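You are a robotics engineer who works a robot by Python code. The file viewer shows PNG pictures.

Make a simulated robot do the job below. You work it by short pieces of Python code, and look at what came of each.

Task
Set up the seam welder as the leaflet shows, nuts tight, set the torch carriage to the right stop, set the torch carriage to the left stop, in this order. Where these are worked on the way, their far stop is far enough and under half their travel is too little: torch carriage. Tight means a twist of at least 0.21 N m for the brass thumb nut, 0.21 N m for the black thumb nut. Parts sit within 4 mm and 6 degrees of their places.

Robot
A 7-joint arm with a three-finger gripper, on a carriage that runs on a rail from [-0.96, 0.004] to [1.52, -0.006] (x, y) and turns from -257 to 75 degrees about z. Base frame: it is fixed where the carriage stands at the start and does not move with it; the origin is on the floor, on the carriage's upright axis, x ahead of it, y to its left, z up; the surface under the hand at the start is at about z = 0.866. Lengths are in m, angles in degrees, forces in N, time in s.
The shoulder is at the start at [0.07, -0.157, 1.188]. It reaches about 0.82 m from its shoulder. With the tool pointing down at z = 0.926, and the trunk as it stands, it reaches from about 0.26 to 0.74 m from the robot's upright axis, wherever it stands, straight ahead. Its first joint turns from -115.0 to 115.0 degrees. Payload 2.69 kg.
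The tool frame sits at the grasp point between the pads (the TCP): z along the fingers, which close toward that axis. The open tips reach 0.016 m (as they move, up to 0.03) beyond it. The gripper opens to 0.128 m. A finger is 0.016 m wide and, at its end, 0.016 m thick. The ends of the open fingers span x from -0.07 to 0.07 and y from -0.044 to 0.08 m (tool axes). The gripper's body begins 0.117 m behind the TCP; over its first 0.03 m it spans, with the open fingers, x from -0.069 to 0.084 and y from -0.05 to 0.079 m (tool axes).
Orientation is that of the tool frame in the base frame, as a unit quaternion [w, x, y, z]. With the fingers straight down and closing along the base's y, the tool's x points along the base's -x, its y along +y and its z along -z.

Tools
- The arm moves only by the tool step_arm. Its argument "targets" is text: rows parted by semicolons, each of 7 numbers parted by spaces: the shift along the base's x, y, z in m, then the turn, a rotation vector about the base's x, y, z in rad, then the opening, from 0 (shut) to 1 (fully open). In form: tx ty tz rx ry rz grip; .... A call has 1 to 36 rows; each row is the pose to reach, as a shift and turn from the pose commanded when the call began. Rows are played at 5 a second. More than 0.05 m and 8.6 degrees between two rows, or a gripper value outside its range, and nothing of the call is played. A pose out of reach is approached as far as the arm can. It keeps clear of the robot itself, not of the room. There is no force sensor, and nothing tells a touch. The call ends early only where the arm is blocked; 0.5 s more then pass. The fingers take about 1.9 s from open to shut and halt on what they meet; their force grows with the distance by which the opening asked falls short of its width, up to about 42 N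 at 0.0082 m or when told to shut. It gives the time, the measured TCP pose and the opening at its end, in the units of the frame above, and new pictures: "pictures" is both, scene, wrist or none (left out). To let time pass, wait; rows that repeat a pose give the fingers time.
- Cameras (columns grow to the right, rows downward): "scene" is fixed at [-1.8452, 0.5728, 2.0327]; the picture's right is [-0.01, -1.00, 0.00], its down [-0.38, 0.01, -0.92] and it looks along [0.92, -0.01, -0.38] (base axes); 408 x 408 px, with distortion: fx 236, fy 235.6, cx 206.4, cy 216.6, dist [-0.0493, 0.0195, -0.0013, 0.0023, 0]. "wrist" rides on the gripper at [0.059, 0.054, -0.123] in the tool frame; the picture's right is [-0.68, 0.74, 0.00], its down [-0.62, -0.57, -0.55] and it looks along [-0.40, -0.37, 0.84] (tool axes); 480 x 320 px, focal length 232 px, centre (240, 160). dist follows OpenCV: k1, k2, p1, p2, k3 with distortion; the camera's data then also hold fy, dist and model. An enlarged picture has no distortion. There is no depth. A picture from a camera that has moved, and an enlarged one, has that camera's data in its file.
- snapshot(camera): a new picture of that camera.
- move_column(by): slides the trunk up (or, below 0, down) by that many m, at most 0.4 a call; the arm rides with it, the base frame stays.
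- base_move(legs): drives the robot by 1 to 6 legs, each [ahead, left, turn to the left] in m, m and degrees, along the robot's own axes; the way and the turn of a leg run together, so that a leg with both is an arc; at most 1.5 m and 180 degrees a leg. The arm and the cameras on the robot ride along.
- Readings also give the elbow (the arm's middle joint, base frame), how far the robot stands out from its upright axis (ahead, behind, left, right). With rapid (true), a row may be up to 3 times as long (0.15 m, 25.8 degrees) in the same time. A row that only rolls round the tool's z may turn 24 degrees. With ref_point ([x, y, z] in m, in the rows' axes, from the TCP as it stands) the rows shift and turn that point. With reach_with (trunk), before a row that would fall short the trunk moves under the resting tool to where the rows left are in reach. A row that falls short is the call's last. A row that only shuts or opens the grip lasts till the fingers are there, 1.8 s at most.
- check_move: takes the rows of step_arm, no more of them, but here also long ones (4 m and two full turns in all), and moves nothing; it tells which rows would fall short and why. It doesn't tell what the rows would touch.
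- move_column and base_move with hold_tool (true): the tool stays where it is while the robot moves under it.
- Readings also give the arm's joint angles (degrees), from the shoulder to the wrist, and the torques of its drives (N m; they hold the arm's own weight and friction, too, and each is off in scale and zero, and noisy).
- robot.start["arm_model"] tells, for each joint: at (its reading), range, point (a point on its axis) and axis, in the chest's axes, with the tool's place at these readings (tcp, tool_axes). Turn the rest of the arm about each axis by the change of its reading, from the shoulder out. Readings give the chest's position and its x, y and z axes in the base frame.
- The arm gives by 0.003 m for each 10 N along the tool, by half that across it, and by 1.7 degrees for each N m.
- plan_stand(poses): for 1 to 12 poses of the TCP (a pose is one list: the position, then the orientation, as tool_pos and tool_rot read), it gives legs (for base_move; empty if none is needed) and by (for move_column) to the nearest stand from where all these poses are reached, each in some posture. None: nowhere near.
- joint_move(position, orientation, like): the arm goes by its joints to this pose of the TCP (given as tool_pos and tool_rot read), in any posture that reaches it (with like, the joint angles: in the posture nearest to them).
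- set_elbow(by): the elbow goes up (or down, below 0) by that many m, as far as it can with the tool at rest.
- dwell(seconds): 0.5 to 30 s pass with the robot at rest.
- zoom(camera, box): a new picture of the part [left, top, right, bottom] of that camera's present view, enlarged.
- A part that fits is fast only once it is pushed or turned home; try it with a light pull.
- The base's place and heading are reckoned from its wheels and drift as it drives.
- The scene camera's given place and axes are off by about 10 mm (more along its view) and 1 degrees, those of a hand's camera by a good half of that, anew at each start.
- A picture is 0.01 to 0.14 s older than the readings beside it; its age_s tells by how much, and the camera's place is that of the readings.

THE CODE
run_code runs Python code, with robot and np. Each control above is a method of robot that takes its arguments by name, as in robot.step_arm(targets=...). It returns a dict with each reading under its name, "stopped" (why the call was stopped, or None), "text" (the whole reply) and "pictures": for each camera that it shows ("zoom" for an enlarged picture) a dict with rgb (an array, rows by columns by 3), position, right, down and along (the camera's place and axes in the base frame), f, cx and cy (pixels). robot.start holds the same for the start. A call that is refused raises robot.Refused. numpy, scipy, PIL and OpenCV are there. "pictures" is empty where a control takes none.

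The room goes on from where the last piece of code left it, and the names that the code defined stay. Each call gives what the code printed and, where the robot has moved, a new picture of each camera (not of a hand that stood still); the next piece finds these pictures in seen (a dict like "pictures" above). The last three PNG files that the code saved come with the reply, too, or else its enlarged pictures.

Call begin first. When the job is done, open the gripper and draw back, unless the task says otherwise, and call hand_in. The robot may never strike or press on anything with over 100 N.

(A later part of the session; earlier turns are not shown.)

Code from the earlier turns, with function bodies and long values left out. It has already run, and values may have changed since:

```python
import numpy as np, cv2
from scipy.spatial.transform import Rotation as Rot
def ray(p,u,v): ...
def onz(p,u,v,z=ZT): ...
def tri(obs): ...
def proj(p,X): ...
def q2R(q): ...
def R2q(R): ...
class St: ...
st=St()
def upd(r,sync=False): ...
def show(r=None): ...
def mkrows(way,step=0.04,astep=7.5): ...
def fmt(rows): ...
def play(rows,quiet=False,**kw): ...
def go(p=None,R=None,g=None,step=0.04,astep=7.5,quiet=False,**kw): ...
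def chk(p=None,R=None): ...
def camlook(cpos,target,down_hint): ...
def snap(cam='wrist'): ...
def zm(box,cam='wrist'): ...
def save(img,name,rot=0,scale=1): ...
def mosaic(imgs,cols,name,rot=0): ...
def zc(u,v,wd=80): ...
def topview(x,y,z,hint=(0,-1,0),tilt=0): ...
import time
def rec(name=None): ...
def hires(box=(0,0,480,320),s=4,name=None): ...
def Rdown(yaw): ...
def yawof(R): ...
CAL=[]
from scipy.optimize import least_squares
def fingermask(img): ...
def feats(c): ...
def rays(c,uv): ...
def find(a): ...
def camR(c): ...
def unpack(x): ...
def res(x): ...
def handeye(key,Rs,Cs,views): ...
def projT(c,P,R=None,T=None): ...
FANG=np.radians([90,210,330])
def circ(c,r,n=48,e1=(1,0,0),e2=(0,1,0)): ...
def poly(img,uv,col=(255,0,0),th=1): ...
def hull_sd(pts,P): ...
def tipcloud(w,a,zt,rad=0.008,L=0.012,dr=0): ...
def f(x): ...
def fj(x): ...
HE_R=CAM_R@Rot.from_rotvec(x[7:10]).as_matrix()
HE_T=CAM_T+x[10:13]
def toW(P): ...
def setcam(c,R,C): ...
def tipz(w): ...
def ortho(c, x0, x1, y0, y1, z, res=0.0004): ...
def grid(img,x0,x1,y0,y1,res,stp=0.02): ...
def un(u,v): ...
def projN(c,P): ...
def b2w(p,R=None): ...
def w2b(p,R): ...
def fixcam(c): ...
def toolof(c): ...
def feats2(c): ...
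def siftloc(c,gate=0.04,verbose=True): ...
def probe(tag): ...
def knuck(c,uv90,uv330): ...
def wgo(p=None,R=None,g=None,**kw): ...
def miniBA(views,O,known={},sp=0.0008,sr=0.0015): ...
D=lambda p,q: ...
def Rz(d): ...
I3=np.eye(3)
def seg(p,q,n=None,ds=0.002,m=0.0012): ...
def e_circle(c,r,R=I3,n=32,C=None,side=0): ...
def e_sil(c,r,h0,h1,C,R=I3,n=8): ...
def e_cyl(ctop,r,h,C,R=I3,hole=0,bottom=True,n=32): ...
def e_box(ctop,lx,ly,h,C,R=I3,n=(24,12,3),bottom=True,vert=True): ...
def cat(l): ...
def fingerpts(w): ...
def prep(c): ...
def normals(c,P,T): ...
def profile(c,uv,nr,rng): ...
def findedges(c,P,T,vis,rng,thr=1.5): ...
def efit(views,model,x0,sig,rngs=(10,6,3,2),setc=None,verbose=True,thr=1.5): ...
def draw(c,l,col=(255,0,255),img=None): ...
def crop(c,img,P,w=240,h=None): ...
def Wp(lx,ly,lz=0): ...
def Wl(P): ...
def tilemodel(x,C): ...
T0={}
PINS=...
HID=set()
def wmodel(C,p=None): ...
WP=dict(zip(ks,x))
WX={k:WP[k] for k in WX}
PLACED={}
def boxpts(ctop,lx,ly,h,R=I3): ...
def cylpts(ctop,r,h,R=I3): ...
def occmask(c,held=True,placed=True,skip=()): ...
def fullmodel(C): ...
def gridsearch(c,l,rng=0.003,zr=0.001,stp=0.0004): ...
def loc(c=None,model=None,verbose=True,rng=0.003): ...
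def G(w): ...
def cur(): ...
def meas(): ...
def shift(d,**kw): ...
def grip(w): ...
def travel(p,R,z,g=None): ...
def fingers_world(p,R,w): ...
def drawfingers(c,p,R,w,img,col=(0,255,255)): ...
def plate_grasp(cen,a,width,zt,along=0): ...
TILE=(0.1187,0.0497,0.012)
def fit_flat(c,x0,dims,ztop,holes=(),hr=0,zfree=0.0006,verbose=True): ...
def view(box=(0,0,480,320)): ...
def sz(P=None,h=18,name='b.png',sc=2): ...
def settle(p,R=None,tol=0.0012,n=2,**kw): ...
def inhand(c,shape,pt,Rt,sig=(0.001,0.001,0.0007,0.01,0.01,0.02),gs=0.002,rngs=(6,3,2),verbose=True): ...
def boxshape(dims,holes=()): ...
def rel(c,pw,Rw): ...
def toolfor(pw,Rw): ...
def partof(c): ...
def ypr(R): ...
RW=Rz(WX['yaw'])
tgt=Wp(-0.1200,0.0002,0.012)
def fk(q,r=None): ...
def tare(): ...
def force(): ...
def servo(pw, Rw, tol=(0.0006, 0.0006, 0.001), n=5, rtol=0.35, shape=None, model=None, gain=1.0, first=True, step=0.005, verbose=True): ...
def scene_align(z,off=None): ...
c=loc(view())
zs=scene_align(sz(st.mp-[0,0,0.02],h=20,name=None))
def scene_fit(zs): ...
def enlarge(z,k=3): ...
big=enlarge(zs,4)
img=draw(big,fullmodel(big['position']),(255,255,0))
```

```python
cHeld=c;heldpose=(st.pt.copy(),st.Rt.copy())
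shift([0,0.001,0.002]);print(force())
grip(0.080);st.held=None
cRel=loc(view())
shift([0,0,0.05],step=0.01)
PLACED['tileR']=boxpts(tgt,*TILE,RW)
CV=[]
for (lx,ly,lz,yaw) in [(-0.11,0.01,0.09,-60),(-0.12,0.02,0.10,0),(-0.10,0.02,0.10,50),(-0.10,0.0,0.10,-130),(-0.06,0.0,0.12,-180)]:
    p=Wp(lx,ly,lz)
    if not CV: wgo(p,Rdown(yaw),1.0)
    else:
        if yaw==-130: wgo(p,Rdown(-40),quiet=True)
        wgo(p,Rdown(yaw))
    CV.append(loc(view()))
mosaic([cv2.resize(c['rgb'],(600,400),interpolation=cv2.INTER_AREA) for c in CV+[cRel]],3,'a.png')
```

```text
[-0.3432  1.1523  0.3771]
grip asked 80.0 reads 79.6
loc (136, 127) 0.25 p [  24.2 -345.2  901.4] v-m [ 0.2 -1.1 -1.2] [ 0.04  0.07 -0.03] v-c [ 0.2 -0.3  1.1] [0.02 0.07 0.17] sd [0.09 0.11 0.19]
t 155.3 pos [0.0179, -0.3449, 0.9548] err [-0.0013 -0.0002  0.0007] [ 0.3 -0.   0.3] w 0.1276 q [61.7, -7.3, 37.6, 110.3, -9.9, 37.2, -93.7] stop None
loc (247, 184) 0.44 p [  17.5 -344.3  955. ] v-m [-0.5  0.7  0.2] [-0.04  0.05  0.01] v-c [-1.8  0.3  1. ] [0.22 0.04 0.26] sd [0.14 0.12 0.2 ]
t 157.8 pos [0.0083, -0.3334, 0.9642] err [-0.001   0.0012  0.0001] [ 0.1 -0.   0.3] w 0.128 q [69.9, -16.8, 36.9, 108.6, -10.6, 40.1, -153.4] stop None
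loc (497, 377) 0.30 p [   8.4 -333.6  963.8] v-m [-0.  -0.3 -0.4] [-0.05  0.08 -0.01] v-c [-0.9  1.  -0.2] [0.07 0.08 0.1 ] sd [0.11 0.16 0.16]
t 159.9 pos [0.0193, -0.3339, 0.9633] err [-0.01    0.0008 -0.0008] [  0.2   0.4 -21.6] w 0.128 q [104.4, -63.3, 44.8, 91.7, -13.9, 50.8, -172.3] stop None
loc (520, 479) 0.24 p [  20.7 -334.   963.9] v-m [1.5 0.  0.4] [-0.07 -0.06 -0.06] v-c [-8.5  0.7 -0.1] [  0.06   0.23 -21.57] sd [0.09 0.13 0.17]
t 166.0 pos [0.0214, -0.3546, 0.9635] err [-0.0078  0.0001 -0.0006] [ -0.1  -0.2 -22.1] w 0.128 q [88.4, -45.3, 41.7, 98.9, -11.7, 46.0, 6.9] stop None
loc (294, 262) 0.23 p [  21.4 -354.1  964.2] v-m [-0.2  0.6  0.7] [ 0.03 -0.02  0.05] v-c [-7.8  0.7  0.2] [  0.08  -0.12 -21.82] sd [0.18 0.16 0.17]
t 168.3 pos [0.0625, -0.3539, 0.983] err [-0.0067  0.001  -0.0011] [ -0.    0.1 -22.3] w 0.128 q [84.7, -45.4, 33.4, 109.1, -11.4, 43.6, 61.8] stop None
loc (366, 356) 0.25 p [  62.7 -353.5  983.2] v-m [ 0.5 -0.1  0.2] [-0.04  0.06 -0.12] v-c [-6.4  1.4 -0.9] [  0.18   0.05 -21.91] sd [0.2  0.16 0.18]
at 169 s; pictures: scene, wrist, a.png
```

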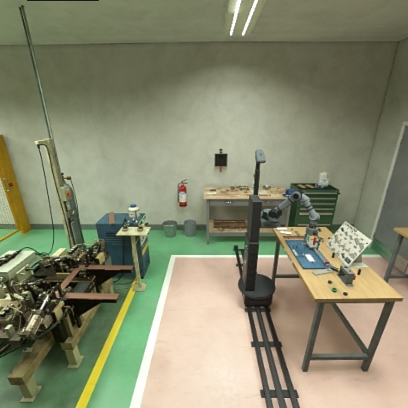

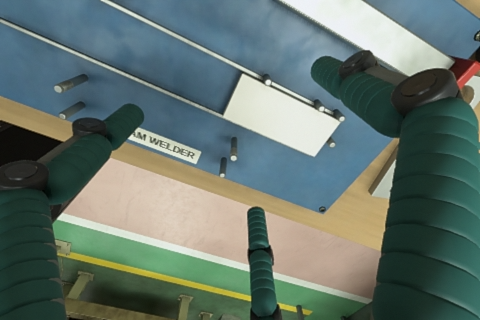

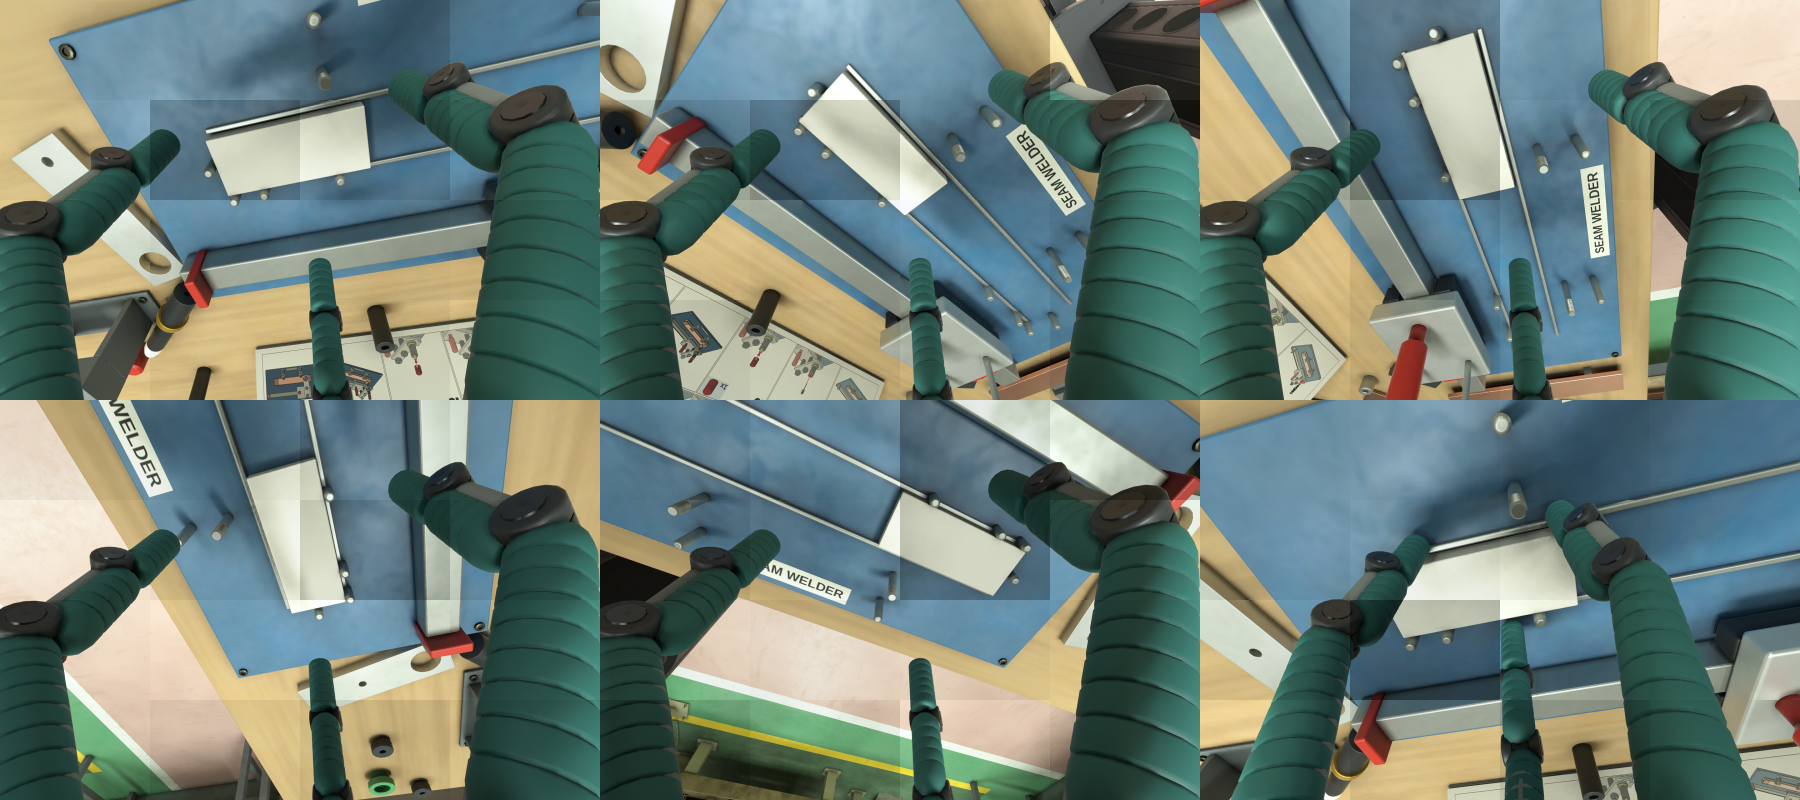

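```python
print(st.r['text'])
upd(st.r,True)
def play(rows,quiet=False,check=True,**kw):
    for i in range(0,len(rows),36):
        ch=rows[i:i+36]
        if check and (len(ch)>2):
            t=robot.check_move(targets=fmt(ch))['text']
            if 'every row is in reach' not in t: print('CHECK',t);raise RuntimeError('reach')
        r=robot.step_arm(targets=fmt(ch),**kw)
        st.p,st.R,st.g=ch[-1][0].copy(),ch[-1][1].copy(),ch[-1][2]
        upd(r)
        extra=[l for l in r['text'].split('\n') if l.split(':')[0] not in r]
        if extra: print('NOTE',extra)
        if r['stopped'] or np.linalg.norm(st.mp-st.p)>0.015 or np.linalg.norm(Rot.from_matrix(st.mR@st.R.T).as_rotvec())>0.07:
            print('STOPPED/SHORT',r['text']);show();upd(r,True);raise RuntimeError('stopped')
    if not quiet: show()
    return r
WP.update(hb=0.019,hp=0.033,hs=0.0415,hc=0.122,by=-0.0298,tb=0.0021,ts=0.003,sy=0.050,py=0.082,pc=0.0004)
def pinlist(p):
    o={'studR':(-0.085,p['sy'],p['hs']),'pinR':(-0.085,p['py'],p['hp']),'studL':(0.085,p['sy'],p['hs']),'pinL':(0.085,p['py'],p['hp']),'endR':(-0.1845,0,p['hb']),'endL':(0.1845,0,p['hb'])}
    for i,xx in enumerate((-0.174,-0.148,-0.085,0.085,0.148,0.174)): o['b%d'%(i+1)]=(xx,p['by'],p['hb'])
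    return o
def wmodel(C,p=None):
    p=p or WP;R=Rz(p['yaw']);o0=np.array([p['x'],p['y'],p['z']]);W=lambda a,b,c=0:o0+R@np.array([a,b,c]);o=[]
    for k,(a,b,h) in pinlist(p).items():
        if k in HID: continue
        r=p['rs'] if 'stud' in k else p['rp'] if 'pin' in k else p['rb']
        o+=e_sil(W(a,b),r,0.001,h-0.005 if 'stud' not in k else h-0.002,C,n=10)
        o+=e_circle(W(a,b,h),p['ts'] if 'stud' in k else p['tb'],n=12)
    for sg,nm in ((1,'railF'),(-1,'railB')):
        if nm not in HID: o+=e_box(W(0,sg*p['ry'],p['rh']),p['rl'],p['rw'],p['rh'],C,R,(30,2,2),bottom=False,vert=False)
    o+=e_box(W(0,p['ly'],0.0002),p['lw'],p['lh'],0,C,R,(24,8,2),bottom=False,vert=False)
    o+=e_box(W(0,(p['py0']+p['py1'])/2,-p['pc']),p['pw'],p['py1']-p['py0'],0.014,C,R,(50,30,2),bottom=False,vert=False)
    for sg in (1,-1):
        P,T=seg(W(-0.21,p['gy']+sg*p['gw']/2,p['gh']),W(0.01,p['gy']+sg*p['gw']/2,p['gh']),20);o.append((P,T,np.ones(20,bool)))
    for yy in (-0.075,-0.133):
        if 'cs' not in HID: o+=e_sil(W(0.130,yy),p['rc'],0.05,0.119,C,n=12)+e_circle(W(0.130,yy,p['hc']),p['ts'],n=12)
    return o
ks=list(WP);nk=len(ks)
views=CV+[cRel]+[CAL[1],CAL[3],CAL[6]]
for c in CAL: c['occ2']=None
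base=[toolof(c) for c in views];idx={id(c):i for i,c in enumerate(views)}
def setc(c,x):
    i=idx[id(c)];d=x[nk+6*i:nk+6*i+6];R=Rot.from_rotvec(d[3:]).as_matrix()@base[i][1];setcam(c,R@HE_R,base[i][0]+d[:3]+R@HE_T)
sig=[0.001 if k!='yaw' else 0.2 for k in ks]
for i in range(len(views)): sig+=[0.001]*3+[0.002]*3 if i<6 else [0.0001]*3+[0.0002]*3
t=time.time()
x=efit(views,lambda x,C:wmodel(C,dict(zip(ks,x))),[WP[k] for k in ks]+[0]*(6*len(views)),sig,rngs=(4,2),setc=setc)
for c in views: setc(c,x)
print(time.time()-t,{k:round(float(v)*(1 if k=='yaw' else 1000),2) for k,v in zip(ks,x)});print((x[nk:].reshape(-1,6)*([1000]*3+[57.3]*3)).round(2))
WP2=dict(zip(ks,x))
for c in views[:6]: c['occ2']=None
xt=efit(CV,tilemodel,[*(tgt+[0,0,0.001]),WX['yaw'],*TILE],[.002,.002,.002,2,.002,.002,.003],rngs=(8,4,3,2));print(xt,Wl(xt[:3])*1000)
```

```text
time: 168.8
tool_pos: [0.0622, -0.3534, 0.983]
tool_rot: [-0.002, 0.982, -0.189, 0.0]
gripper_width: 0.128
joint angles: [84.8, -45.4, 33.4, 109.1, -11.4, 43.6, 61.5]
joint torques: [0.25, 0.52, -12.26, -4.27, -0.03, -0.07, -0.01]
elbow: [0.1699, -0.2208, 1.4285]
trunk travel left (down, up): [-0.825, 0.165]
robot x, y, heading: [0.4472, -0.0049, -89.8]
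stands out: [0.448, 0.219, 1.287, 1.615]
chest position: [0.4441, -0.0013, 1.2062]
chest axes: [[0.0033, -1.0, -0.0001], [1.0, 0.0033, 0.0], [0.0, -0.0001, 1.0]]
edges 4086 inl 3845 med 0.21
52.7631630897522 {'x': 129.18, 'y': -355.12, 'z': 864.31, 'yaw': -0.26, 'ry': 27.81, 'rw': 2.95, 'rh': 3.17, 'rl': 358.8, 'rb': 3.96, 'rp': 3.95, 'rs': 3.81, 'lw': 110.15, 'ly': 92.94, 'lh': 20.16, 'pw': 519.36, 'py0': -159.74, 'py1': 109.68, 'gy': -104.69, 'gw': 27.82, 'gh': 25.22, 'rc': 3.72, 'hb': 19.25, 'hp': 33.37, 'hs': 42.15, 'hc': 123.04, 'by': -29.81, 'tb': 2.57, 'ts': 2.97, 'sy': 49.91, 'py': 81.94, 'pc': 1.15}
[[ 0.05  0.03 -0.23  0.    0.04 -0.02]
 [ 0.14 -0.01  0.33  0.01  0.06 -0.02]
 [ 0.04 -0.04 -0.06  0.05  0.01 -0.02]
 [-0.01 -0.01 -0.04  0.   -0.02  0.01]
 [-0.    0.03 -0.06 -0.01 -0.01 -0.01]
 [ 0.03  0.14 -0.24  0.02  0.01 -0.02]
 [-0.07  0.02 -0.02 -0.    0.    0.  ]
 [ 0.07 -0.01 -0.   -0.   -0.   -0.  ]
 [ 0.01 -0.01  0.02 -0.   -0.   -0.  ]]
edges 460 inl 432 med 0.21
[ 0.01   -0.3555  0.8775 -0.2112  0.1191  0.0499  0.0133] [-119.1753   -0.872    13.4283]
at 169 s; pictures: none, as the robot has not moved
```

```python
WP=WP2;WX={k:WP[k] for k in WX};PINS=pinlist(WP);RW=Rz(WX['yaw'])
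TILE=(0.1191,0.0499,0.0131)
PLACED['tileR']=boxpts(xt[:3],*TILE,Rz(xt[3]))
for cc in (cHeld,cRel):
    loc(cc)
    pt,Rt=inhand(cc,boxshape(TILE),*rel(cc,xt[:3],Rz(xt[3])),sig=(0.003,0.003,0.005,0.005,0.005,0.02));print(efit.sd)
    p,R=toolof(cc);print(Wl(p+R@pt)*1000)
# finger check in the held picture
def fingerfit(c,w):
    prep(c);c2=dict(c);c2['occ']=np.zeros_like(c['occ']);c2['occ2']=None;p,R=toolof(c);out=[]
    for a in FANG:
        def mod(x,C):
            ct=p+R@np.array([x[0]*np.cos(a)-x[1]*np.sin(a),x[0]*np.sin(a)+x[1]*np.cos(a),x[2]]);Rr=R@np.diag([1,-1,-1.])
            return e_circle(ct,0.0077,Rr,40,C,1)+e_sil(ct,0.0079,0.001,0.014,C,Rr,12)
        x=efit([c2],mod,[w/2+0.008,0,tipz(w)],[0.002,0.001,0.001],rngs=(6,3,2),verbose=False);out.append(x);print(np.degrees(a).round(),efit.info[:2],((x-[w/2+0.008,0,tipz(w)])*1000).round(2))
    return out
_=fingerfit(cHeld,0.070);_=fingerfit(cRel,0.0796)
mosaic([crop(c,draw(c,tilemodel(xt,c['position'])),xt[:3],330,230) for c in (CV[0],CV[2],CV[3],CV[4])],2,'a.png')
```

```text
loc (182, 158) 0.32 p [  23.  -344.3  900.8] v-m [-0.2  0.  -0.2] [ 0.06  0.1  -0.02] v-c [-0.9  1.7  2.5] [0.2  0.14 0.18] sd [0.07 0.09 0.19]
inhand (45, 35) 0.31 pt [ -2.45 -18.03  23.24] d [ 0.78 -1.28 -0.16] drot [ 0.05 -0.08  0.05] tilt [-0.09 -0.24]
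[0.0015 0.0026 0.0006 0.0049 0.005  0.0046]
[-120.6804   -0.8767   13.3357]
loc (179, 155) 0.31 p [  24.2 -345.1  901.2] v-m [ 0.2 -1.  -1.4] [ 0.06  0.06 -0.04] v-c [ 0.2 -0.1  0.9] [0.04 0.06 0.16] sd [0.07 0.08 0.19]
inhand (58, 57) 0.31 pt [ -1.93 -17.4   23.93] d [-0.05 -0.05  0.14] drot [ 0.04 -0.1   0.04] tilt [-0.25 -0.26]
[0.0002 0.0003 0.0004 0.0047 0.0047 0.004 ]
[-119.2019   -0.9757   13.0329]
90.0 (35, 32) [ 0.4  -0.11  0.06]
210.0 (15, 14) [ 0.11 -0.06 -0.02]
330.0 (40, 39) [ 0.38  0.21 -0.01]
90.0 (30, 29) [ 0.07 -0.22 -0.13]
210.0 (28, 28) [-0.39 -0.06  0.08]
330.0 (42, 35) [-0.    0.23  0.06]
at 169 s; pictures: a.png
```

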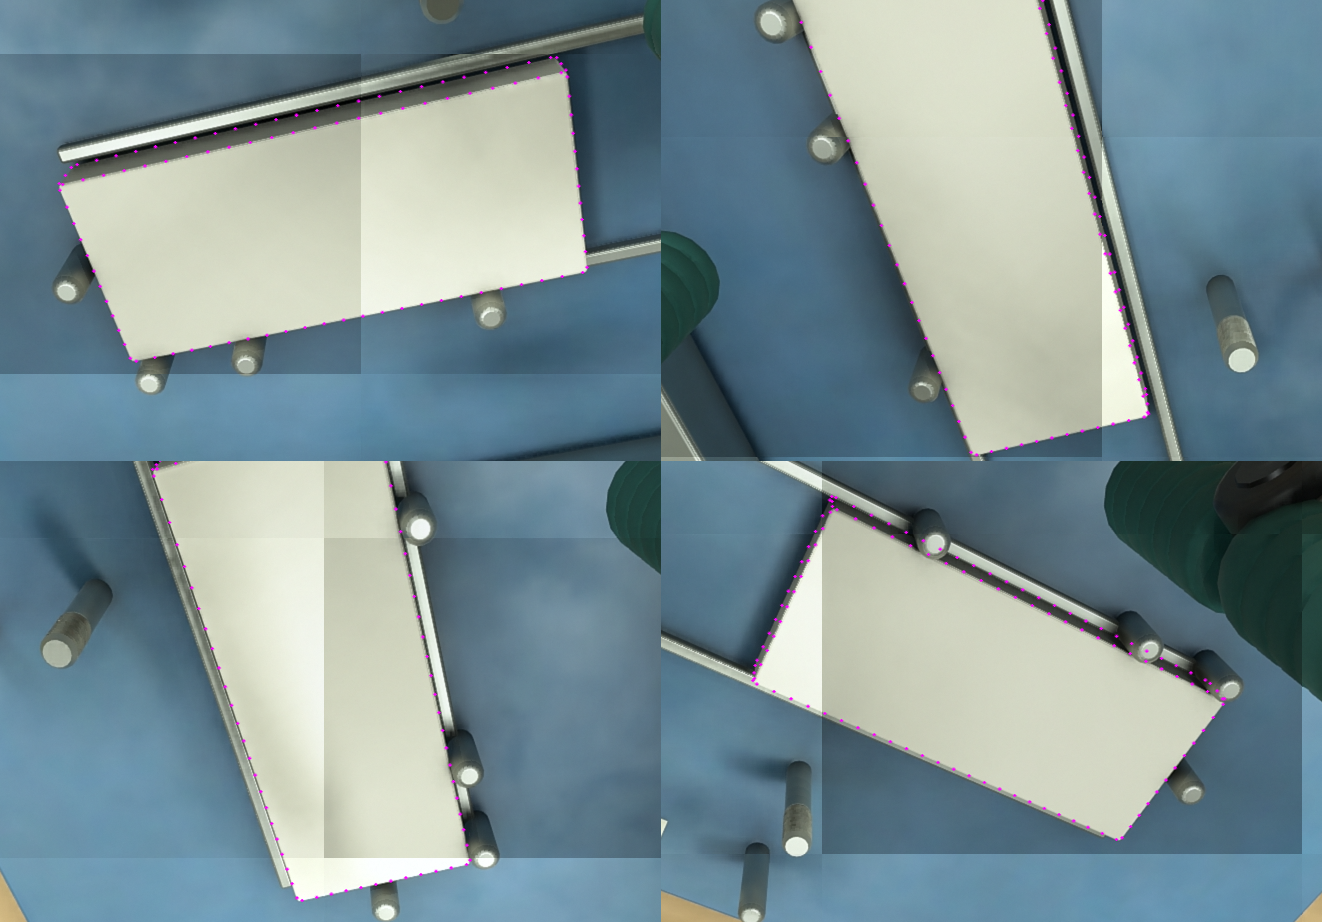

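```python
ZT=0.8495
def pick_hover(x0,dims,ztop,zt,along=0,extra=0.018,holes=(),zs=1.04,flip=0):
    x=np.array([x0[0],x0[1],ztop,x0[3]+flip]);w0=plate_grasp(x,x[3],dims[1],zt,along)[2];wo=w0+extra
    def pose(x):
        p,R,w=plate_grasp(x,x[3],dims[1],zt,along);return p,R,Rz(x[3])@np.array([0,extra/8,0])
    p,R,off=pose(x);low=ztop-zt+0.006
    travel(p+off+[0,0,0.06],R,zs,G(wo))
    c=view((120,0,360,320));x=fit_flat(c,x,dims,ztop,holes);p,R,off=pose(x)
    settle(p+off+[0,0,low],R,step=0.015)
    c=view((120,0,360,240));x=fit_flat(c,x,dims,ztop,holes);p,R,off=pose(x)
    img=c['img'];drawfingers(c,p+off,R,wo,img);drawfingers(c,p,R,w0,img,(0,255,0));save(img[100:900],'a.png')
    st.pk=dict(x=x,dims=dims,ztop=ztop,pose=pose,w=w0,holes=holes,zt=zt)
def inhand_plate(c,verbose=True):
    k=st.pk;dims=k['dims'];shape=boxshape(dims,k['holes']);p,R=toolof(c);c['occ2']=None
    R0=Rdown(-60).T;r=(dims[1]+0.016)/1.5;l=R0.T@st.pt
    def pr(x): return R0@x[:3],R0@Rot.from_rotvec(x[3:]).as_matrix()
    def mod(x,C):
        a,b=pr(x);return shape(p+R@a,R@b,C)
    x0=np.r_[l[0],-r/4,l[2],0,0,0];P_=cat(mod(x0,c['position']));best=None
    for dz in (0,-0.001,0.001,-0.002,0.002):
        x1=x0.copy();x1[2]+=dz
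        x=efit([c],mod,x1,[0.002,0.00015,0.002,0.006,0.006,0.005],rngs=(6,3,2),verbose=False)
        if best is None or efit.info[1]>best[0][1]: best=(efit.info,x)
    info,x=best;st.pt,st.Rt=pr(x);st.held=boxpts(st.pt,*dims,st.Rt)
    if verbose: print('inhand',info[:2],'%.2f'%info[2],(x*([1000]*3+[57.3]*3)).round(2),'exp y',round(-r/4*1000,2),'tip above bottom',round((-x[2]+dims[2]-tipz(st.r['gripper_width']))*1000,1))
    c['img']=draw(c,mod(x,c['position']),img=c.get('img'))
def pick_do(sq=0.006,lift=0.03):
    k=st.pk;x=k['x'];p,R,off=k['pose'](x);tare()
    settle(p+off,R,step=0.005);print('F',force().round(0))
    c=view((120,0,360,240));x1=fit_flat(c,x,k['dims'],k['ztop'],k['holes'])
    if efit.info[1]<30 or np.linalg.norm(x1[:2]-x[:2])>0.003: save(c['img'],'a.png');raise RuntimeError('moved')
    p,R,off=k['pose'](x1);p0=cur()[0];shift(np.r_[-off[:2],0],g=G(k['w']+0.006))
    grip(k['w']-sq)
    c=view((120,0,360,240));st.pt,st.Rt=rel(c,x1[:3],Rz(x1[3]))
    shift([0,0,lift],step=0.01)
    c=view((120,0,360,240));inhand_plate(c);save(c['img'][200:900],'a.png');print('w',st.r['gripper_width'])
wgo(Wp(-0.06,0,0.19),Rdown(-60))
pick_hover(T0['b'],TILE,0.8625,ZT+0.006,0,zs=1.05)
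```

```text
t 173.0 pos [0.0667, -0.3567, 1.0556] err [-0.0025 -0.0019  0.0013] [ 0.4 -0.1  0.2] w 0.128 q [91.2, -54.6, 27.5, 99.3, -17.2, 62.7, -83.3] stop None
t 177.2 pos [0.5616, -0.3052, 0.9427] err [-0.0014 -0.0022 -0.001 ] [0.3 0.4 0.1] w 0.0898 q [60.2, -116.9, 33.0, 125.8, -6.3, 25.0, -47.3] stop None
fit (76, 41, 0.7733020913609651) [ 577.3 -307.8  862.1] 67.86
settle meas [ 564.9 -304.5  898.3] err [-0.1 -1.7  1.6] cmd-p [ 0.7  0.1 -0.3] q [60.7, -117.8, 42.0, 124.4, -4.0, 16.1, -44.7] tq [-0.37, 0.59, -11.52, -2.09, -0.14, 0.11, 0.1]
fit (64, 49, 0.17080966224918837) [ 576.5 -308.3  862.2] 67.59
at 181 s; pictures: scene, wrist, a.png
```

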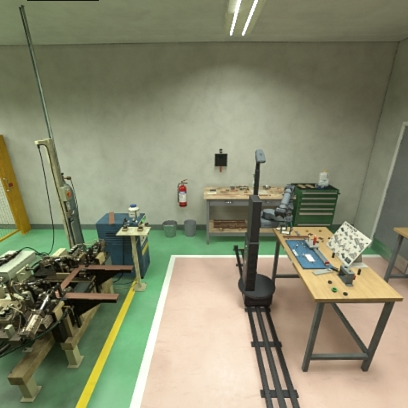

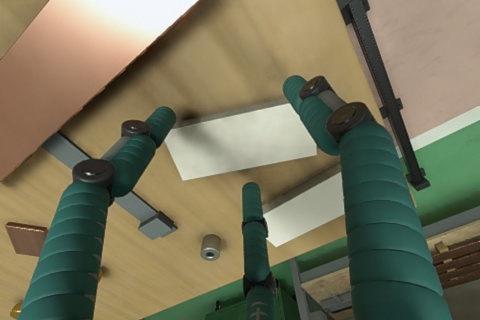

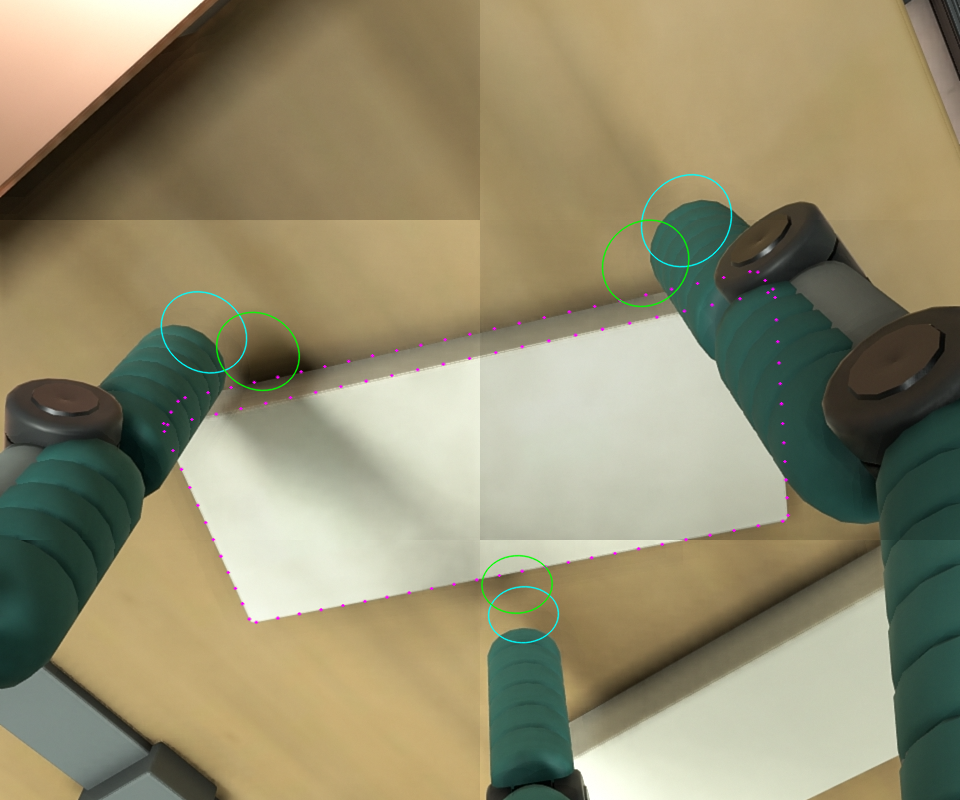

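```python
TILE=(0.1191,0.0499,0.0122);st.pk['dims']=TILE
pick_do()
```

```text
settle meas [ 564.1 -303.   883.5] err [-0.2  0.2 -0.2] cmd-p [0.8 1.4 0.7] q [62.9, -119.6, 45.1, 122.8, -3.7, 14.5, -44.6] tq [-0.1, 0.34, -12.13, -1.62, -0.04, -0.05, 0.11]
F [-0. -0. -1.]
fit (68, 45, 0.2824858892372839) [ 576.  -307.   861.9] 67.56
grip asked 65.9 reads 70.9
inhand (46, 46) 0.27 [ -0.4  -10.91 -22.79  -0.1    0.04   0.  ] exp y -10.98 tip above bottom 6.8
w 0.0709
at 187 s; pictures: scene, wrist, a.png
```

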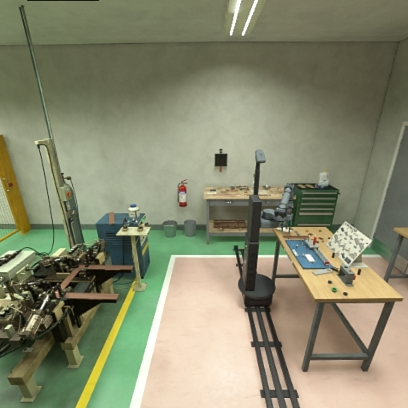

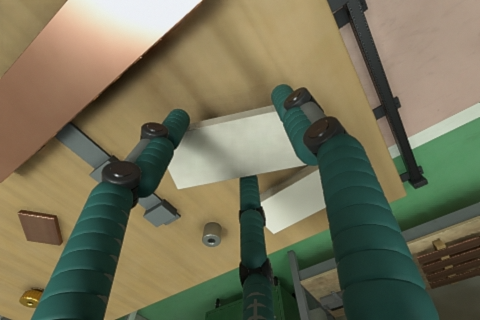

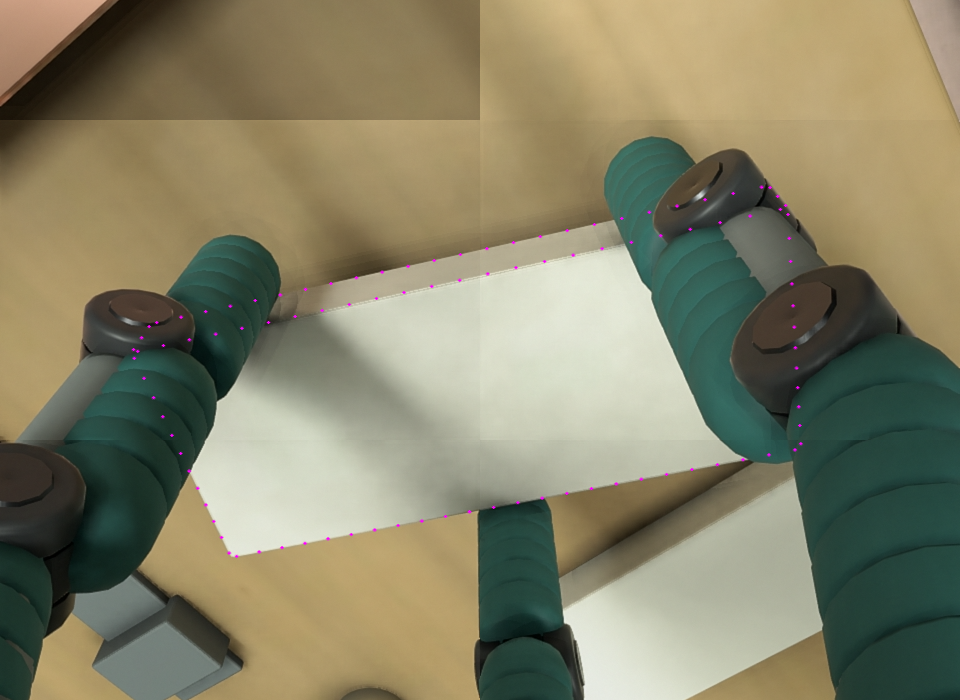

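```python
ZTT=0.0130 # tile top over plate
tgt=Wp(0.004,0.0002,ZTT)
p,R=toolfor(tgt+[0,0,0.05],RW);st.bias=np.zeros(3);st.Rb=I3
travel(p,R,1.05);tare()
c=servo(tgt+[0,0,0.020],RW,tol=(.0015,.0015,.002),step=0.01);inhand_plate(c);tare()
c=servo(tgt+[0,0,0.006],RW,tol=(.0015,.0006,.001));tare()
shift([0,0,-0.004]);c=servo(tgt,RW,n=1,first=False)
save(draw(c,fullmodel(c['position']),(255,255,0))[:900,300:1700],'a.png')
```

```text
t 191.4 pos [0.1299, -0.3466, 0.9527] err [-0.0037 -0.0025  0.0026] [ 0.6 -0.3  0.1] w 0.0709 q [95.3, -67.2, 36.4, 114.8, -8.9, 34.3, -66.3] stop None
 servo 338 sd [0.1 0.1 0.1] off [-2.72 -0.95  0.69] [ 0.6  -0.24  0.02] bias [-2.8 -1.2  0.8] F [ 0.  0. -0.]
 servo 332 sd [0.1 0.1 0.1] off [ 0.38  0.75 -0.59] [-0.14  0.11  0.03] bias [-2.4 -0.4  0.2] F [-0.  0. -1.]
inhand (46, 46) 0.29 [ -0.48 -10.92 -22.79  -0.16   0.05   0.05] exp y -10.98 tip above bottom 6.7
 servo 299 sd [0.1 0.  0.1] off [ 0.5  -1.42  0.06] [-0.21  0.12  0.08] bias [-1.9 -1.7  0.2] F [ 0. -1.  0.]
 servo 294 sd [0.1 0.  0.1] off [ 0.47 -0.42  0.4 ] [-0.19  0.12  0.08] bias [-1.9 -2.1  0.6] F [ 1. -1.  0.]
 servo 304 sd [0.1 0.  0.1] off [0.44 0.44 2.71] [-0.19  0.12  0.08] bias [-1.9 -1.3  0.9] F [-1.  0. -1.]
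at 198 s; pictures: scene, wrist, a.png
```

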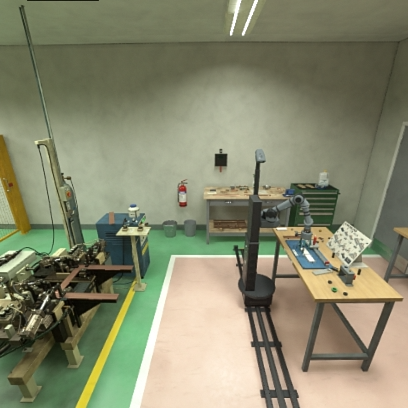

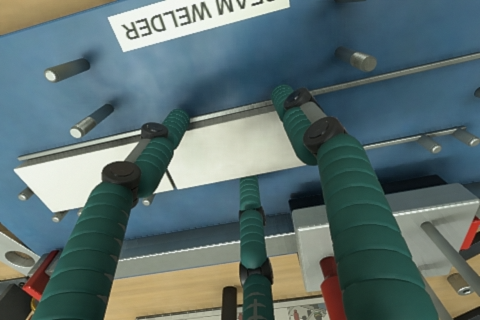

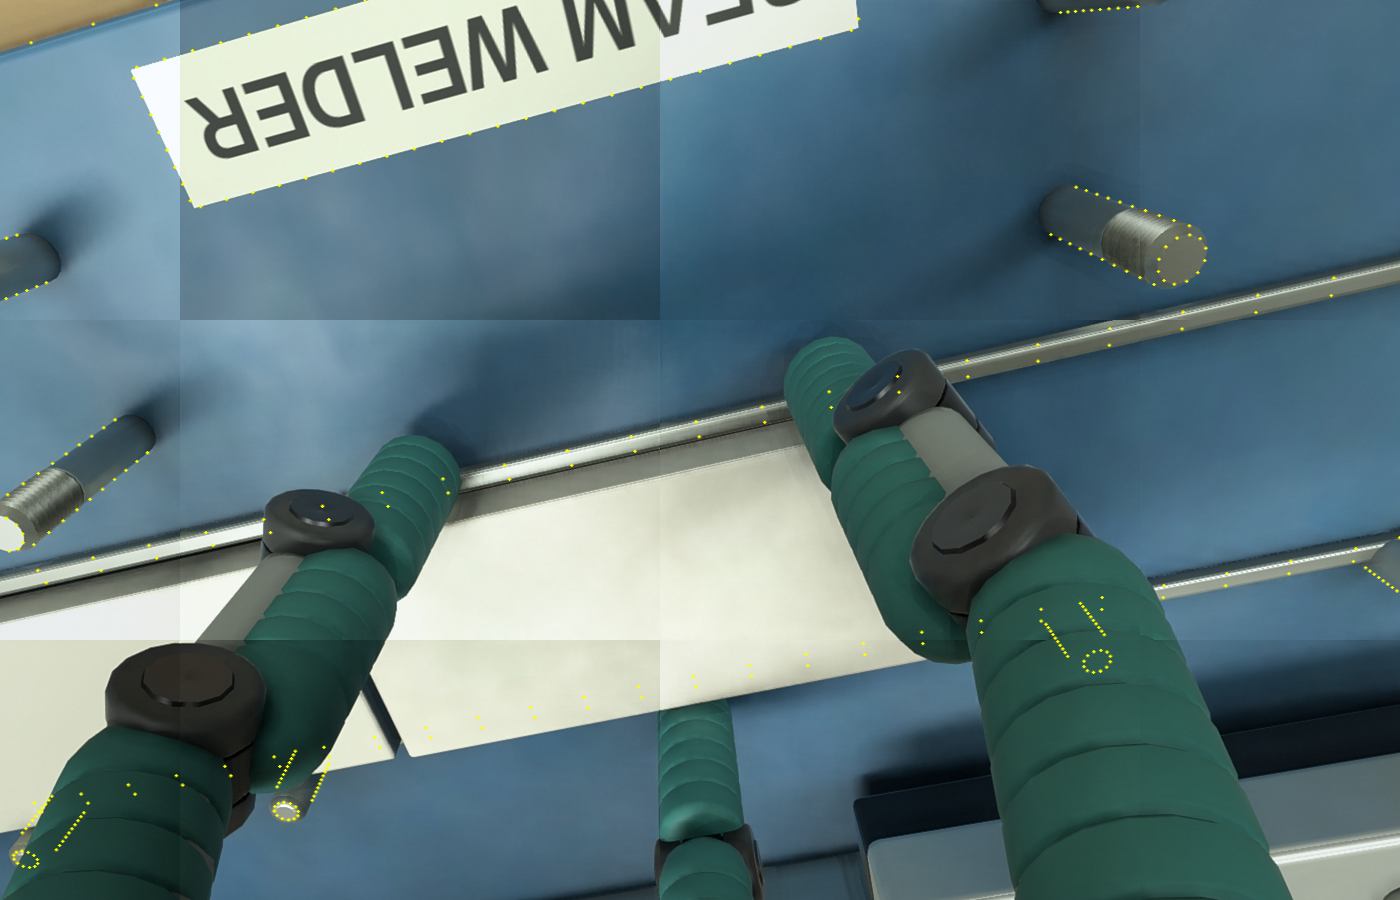

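```python
shift([0,-0.0005,-0.002]);c=servo(tgt,RW,n=1,first=False)
tgt=Wp(-0.0007,0.0,ZTT)
shift([-0.005,0,0],step=0.002);c=servo(tgt,RW,n=1,first=False)
shift([0,0,-0.0015]);c=servo(tgt,RW,n=1,first=False)
save(c['rgb'][300:900,300:1400],'a.png')
```

```text
servo 285 sd [0.1 0.  0.1] off [0.57 0.67 0.38] [-0.14  0.04  0.08] bias [-1.8 -0.6  0.5] F [-0.  0.  1.]
 servo 277 sd [0.1 0.  0.1] off [1.32 0.62 1.24] [-0.19  0.12  0.08] bias [-0.7 -0.8  1.4] F [-0. -0. -0.]
 servo 284 sd [0.1 0.  0.1] off [1.41 0.6  0.35] [-0.12  0.02  0.1 ] bias [-0.7 -0.8  2. ] F [-0.  0.  1.]
at 201 s; pictures: scene, wrist, a.png
```

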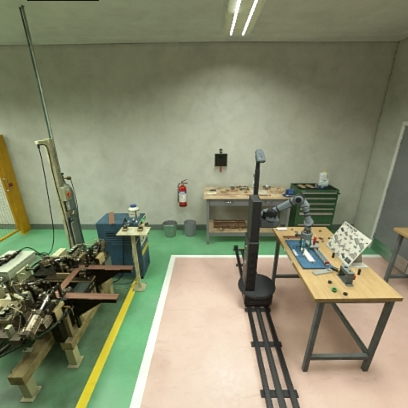

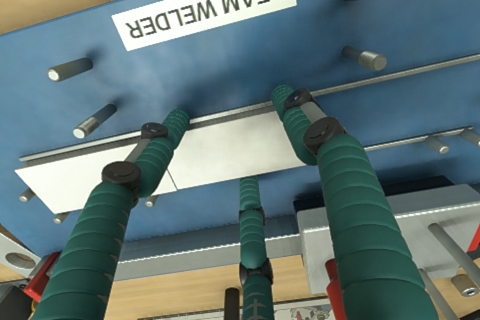

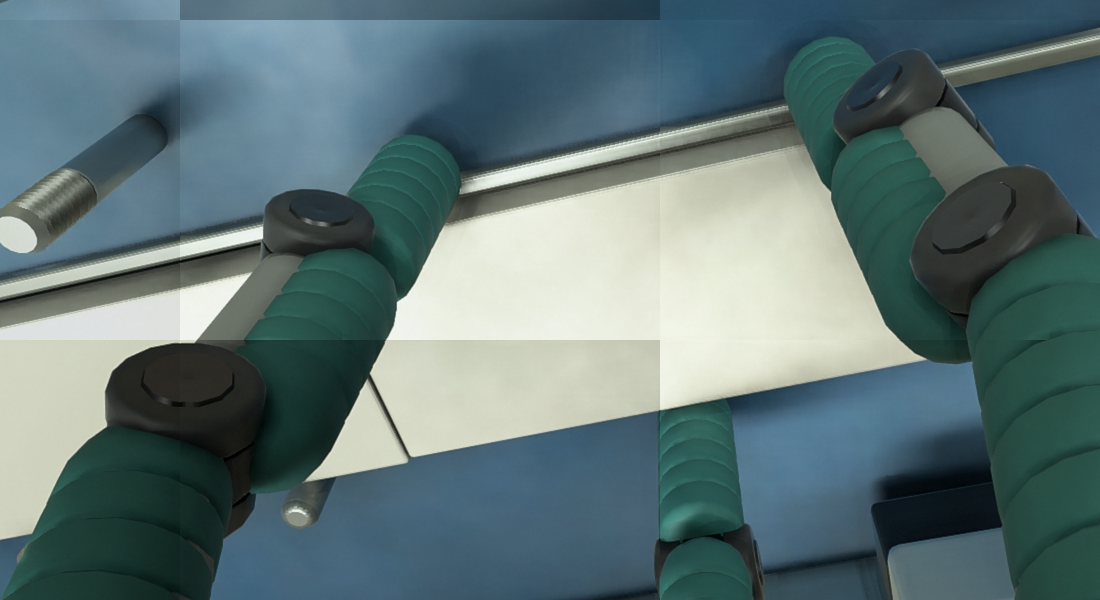

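```python
shift([-0.0015,-0.0003,0]);c=servo(tgt,RW,n=1,first=False)
if Wl(partof(c)[0])[0]>0.0: shift([-0.001,0,0]);c=servo(tgt,RW,n=1,first=False)
pm=partof(c)[0];grip(0.079);st.held=None
shift([0,0,0.05],step=0.01)
PLACED['tileM']=boxpts(pm,*TILE,RW)
c=loc(view());c['occ2']=None
xm=fit_flat(c,[*pm,WX['yaw']],TILE,WX['z']+ZTT,zfree=0.0003);print(Wl(xm[:3])*1000)
save(c['img'][:900,300:1700],'b.png',0,0.7)
pick_hover(T0['c'],TILE,0.8625,ZT+0.006,-0.015,zs=1.05)
```

```text
servo 287 sd [0.1 0.  0.1] off [0.57 0.7  0.32] [-0.07  0.01  0.07] bias [-0.  -0.5  2. ] F [2. 0. 4.]
grip asked 79.0 reads 78.8
loc (438, 387) 0.23 p [ 127.4 -342.2  950.2] v-m [0.5 1.1 0. ] [-0.03  0.04 -0.09] v-c [-2.2  0.9  1.8] [ 0.37 -0.1   0.11] sd [0.1  0.08 0.09]
fit (64, 63, 0.29215199882469284) [ 128.3 -354.5  877.4] -0.2
[-0.8514  0.5687 13.0985]
t 210.0 pos [0.6611, -0.3107, 0.9465] err [-0.0021 -0.0013  0.0028] [-0.1  0.2 -0.2] w 0.0896 q [44.1, -111.4, 38.4, 111.4, -9.1, 35.3, -64.8] stop None
fit (71, 68, 0.19810952194202036) [ 677.8 -294.1  862.2] 93.2
settle meas [ 664.4 -310.5  896.2] err [-1.  -0.7 -0.5] cmd-p [0. 0. 0.] q [44.3, -111.7, 46.8, 110.1, -6.9, 27.0, -62.5] tq [0.56, -0.12, -13.55, -2.61, 0.09, -0.1, 0.13]
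fit (63, 59, 0.1904822497928085) [ 677.3 -293.4  862. ] 93.21
at 212 s; pictures: scene, wrist, b.png, a.png
```

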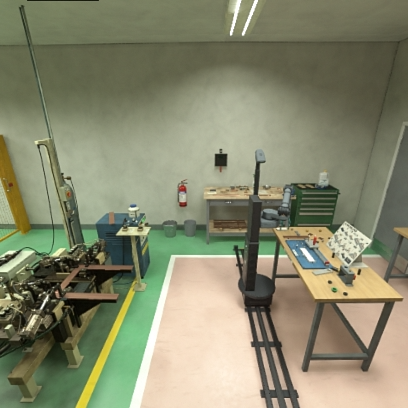

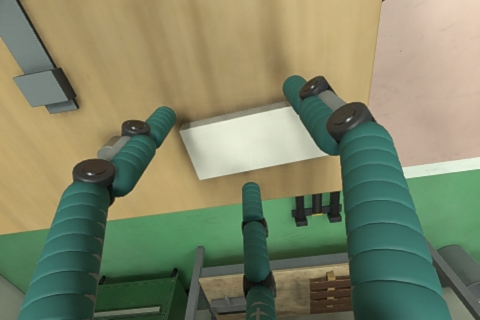

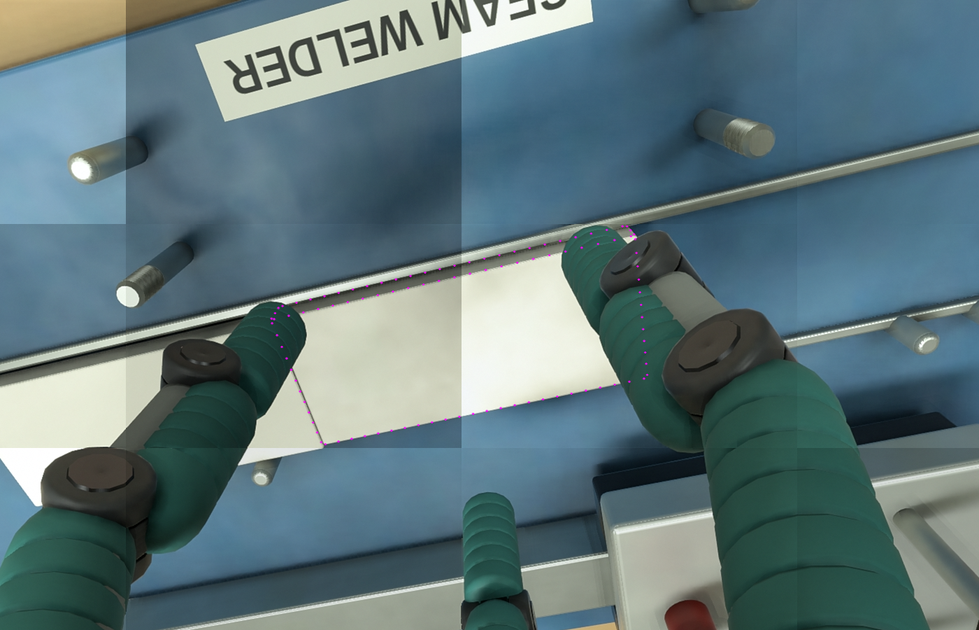

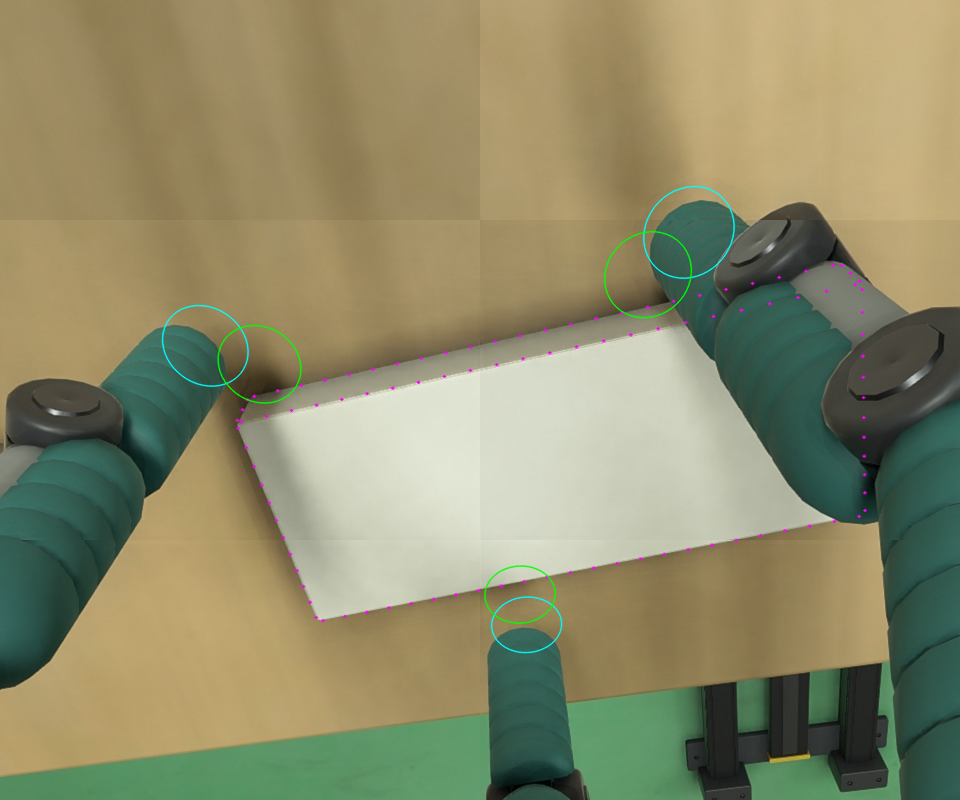

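```python
pick_do()
tgt=Wp(0.1197,0.0003,ZTT)
p,R=toolfor(tgt+[0,0,0.05],RW);st.bias=np.zeros(3);st.Rb=I3
travel(p,R,1.05);tare()
c=servo(tgt+[-0.001,0.001,0.023],RW,tol=(.001,.001,.0015),step=0.01);inhand_plate(c);tare()
c=servo(tgt+[0,0.0003,0.015],RW,tol=(.0006,.001,.001));tare()
save(draw(c,fullmodel(c['position']),(255,255,0),c.get('img'))[:900,300:1700],'a.png',0,0.8)
```

```text
settle meas [ 664.6 -310.2  885.2] err [-0.3 -1.1  1.5] cmd-p [ 1.3  1.5 -0.8] q [44.4, -112.0, 49.0, 109.7, -6.3, 24.9, -61.7] tq [0.07, 0.44, -13.3, -2.82, -0.03, -0.02, 0.06]
F [-0. -0.  0.]
fit (67, 66, 0.08097867929500902) [ 677.2 -295.   862.7] 93.18
grip asked 65.9 reads 71.2
inhand (43, 42) 0.18 [ 13.98 -10.92 -21.8   -0.05   0.01   0.01] exp y -10.98 tip above bottom 5.8
w 0.0712
t 223.6 pos [0.2337, -0.3453, 0.9496] err [-0.0013 -0.0009  0.0005] [ 0.4 -0.1 -0.1] w 0.071 q [92.9, -82.2, 31.7, 127.3, -6.3, 24.9, -46.5] stop None
 servo 254 sd [0.1 0.1 0.1] off [-1.73  0.04  1.27] [ 0.41 -0.04 -0.05] bias [-1.7 -0.1  1.3] F [-0. -0. -1.]
 servo 235 sd [0.1 0.1 0.1] off [ 0.26 -0.19  0.17] [-0.06  0.   -0.06] bias [-1.5 -0.3  1.5] F [-0. -0. -1.]
inhand (54, 53) 0.26 [ 14.61 -10.97 -21.89  -0.12   0.06   0.06] exp y -10.98 tip above bottom 5.9
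 servo 222 sd [0.1 0.1 0.1] off [-1.72 -0.54 -0.53] [-0.14  0.06 -0.01] bias [-3.2 -0.7  1. ] F [ 0. -0. -1.]
 servo 225 sd [0.1 0.1 0.1] off [ 0.    0.08 -0.36] [-0.13  0.05 -0.01] bias [-3.2 -0.1  1.1] F [ 0.  0. -1.]
at 229 s; pictures: scene, wrist, a.png
```

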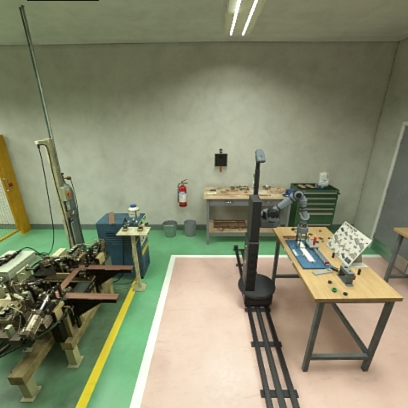

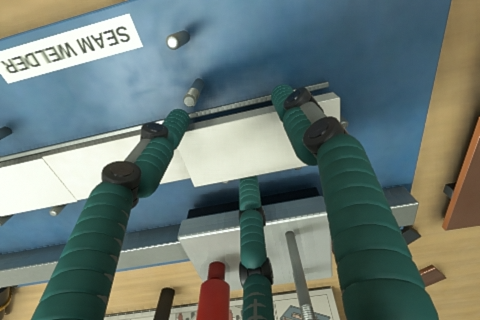

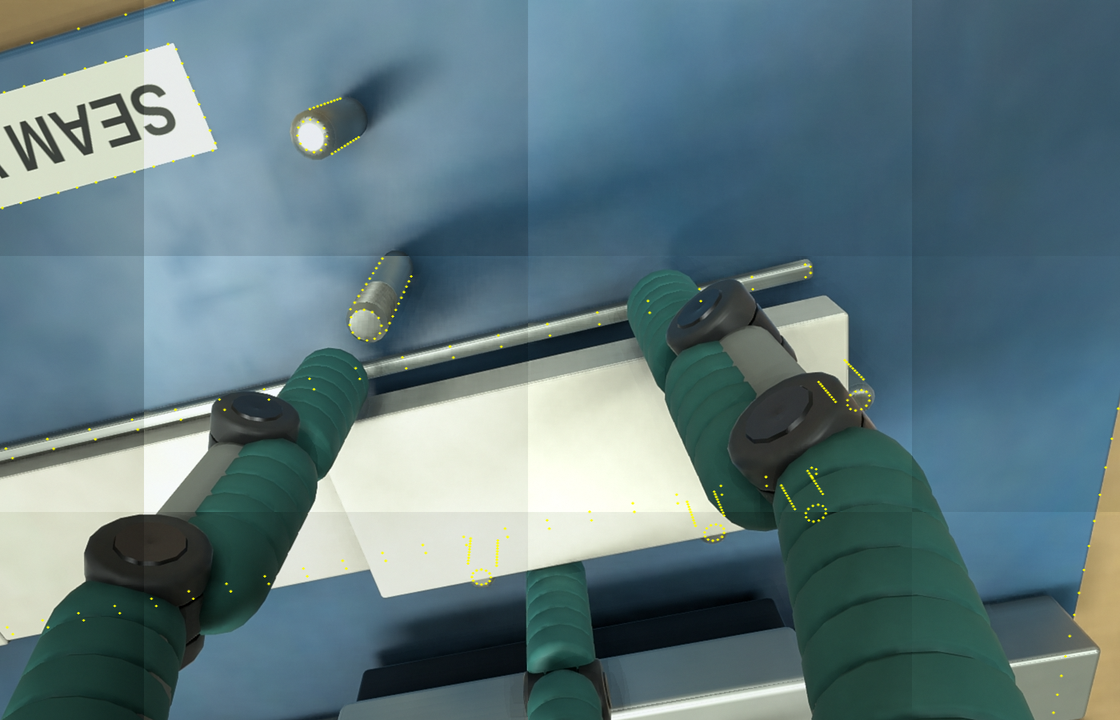

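```python
def lower(tgt,Rw,zs,fmax=7,tol=(0.0007,0.0007),model=None):
    # step the held part down through the heights zs (over its target), correcting sideways on the way
    c=loc(view(),model,verbose=False)
    for z in zs:
        e=np.array(tgt)+[0,0,z]-partof(c)[0];e[:2]=np.where(np.abs(e[:2])>tol,np.clip(e[:2],-0.002,0.002),0)
        shift(e,step=0.004);c=servo(tgt,Rw,n=1,first=False,model=model);F=force()
        if F[2]>fmax or (partof(c)[0][2]-tgt[2]-z)>0.0025: print('contact');break
    return c
c=lower(tgt,RW,[0.011,0.006,0.002,-0.0005])
save(c['rgb'][200:900,300:1500],'a.png',0,0.8)
```

```text
servo 221 sd [0.1 0.1 0.1] off [ 0.99  0.32 10.92] [-0.12  0.05  0.  ] bias [-2.2 -0.2  1. ] F [-0. -0.  0.]
 servo 225 sd [0.1 0.1 0.1] off [-0.2  -0.68  7.01] [-0.12  0.07  0.  ] bias [-2.4 -1.2  2. ] F [-0. -0. -1.]
 servo 225 sd [0.1 0.  0.1] off [-0.34  0.25  1.22] [-0.1   0.06 -0.01] bias [-2.5 -0.3  1.3] F [-0. -1. -1.]
 servo 212 sd [0.1 0.  0.1] off [0.69 0.34 0.2 ] [-0.03  0.01  0.02] bias [-1.5 -0.2  2. ] F [-0. -0.  1.]
at 233 s; pictures: scene, wrist, a.png
```

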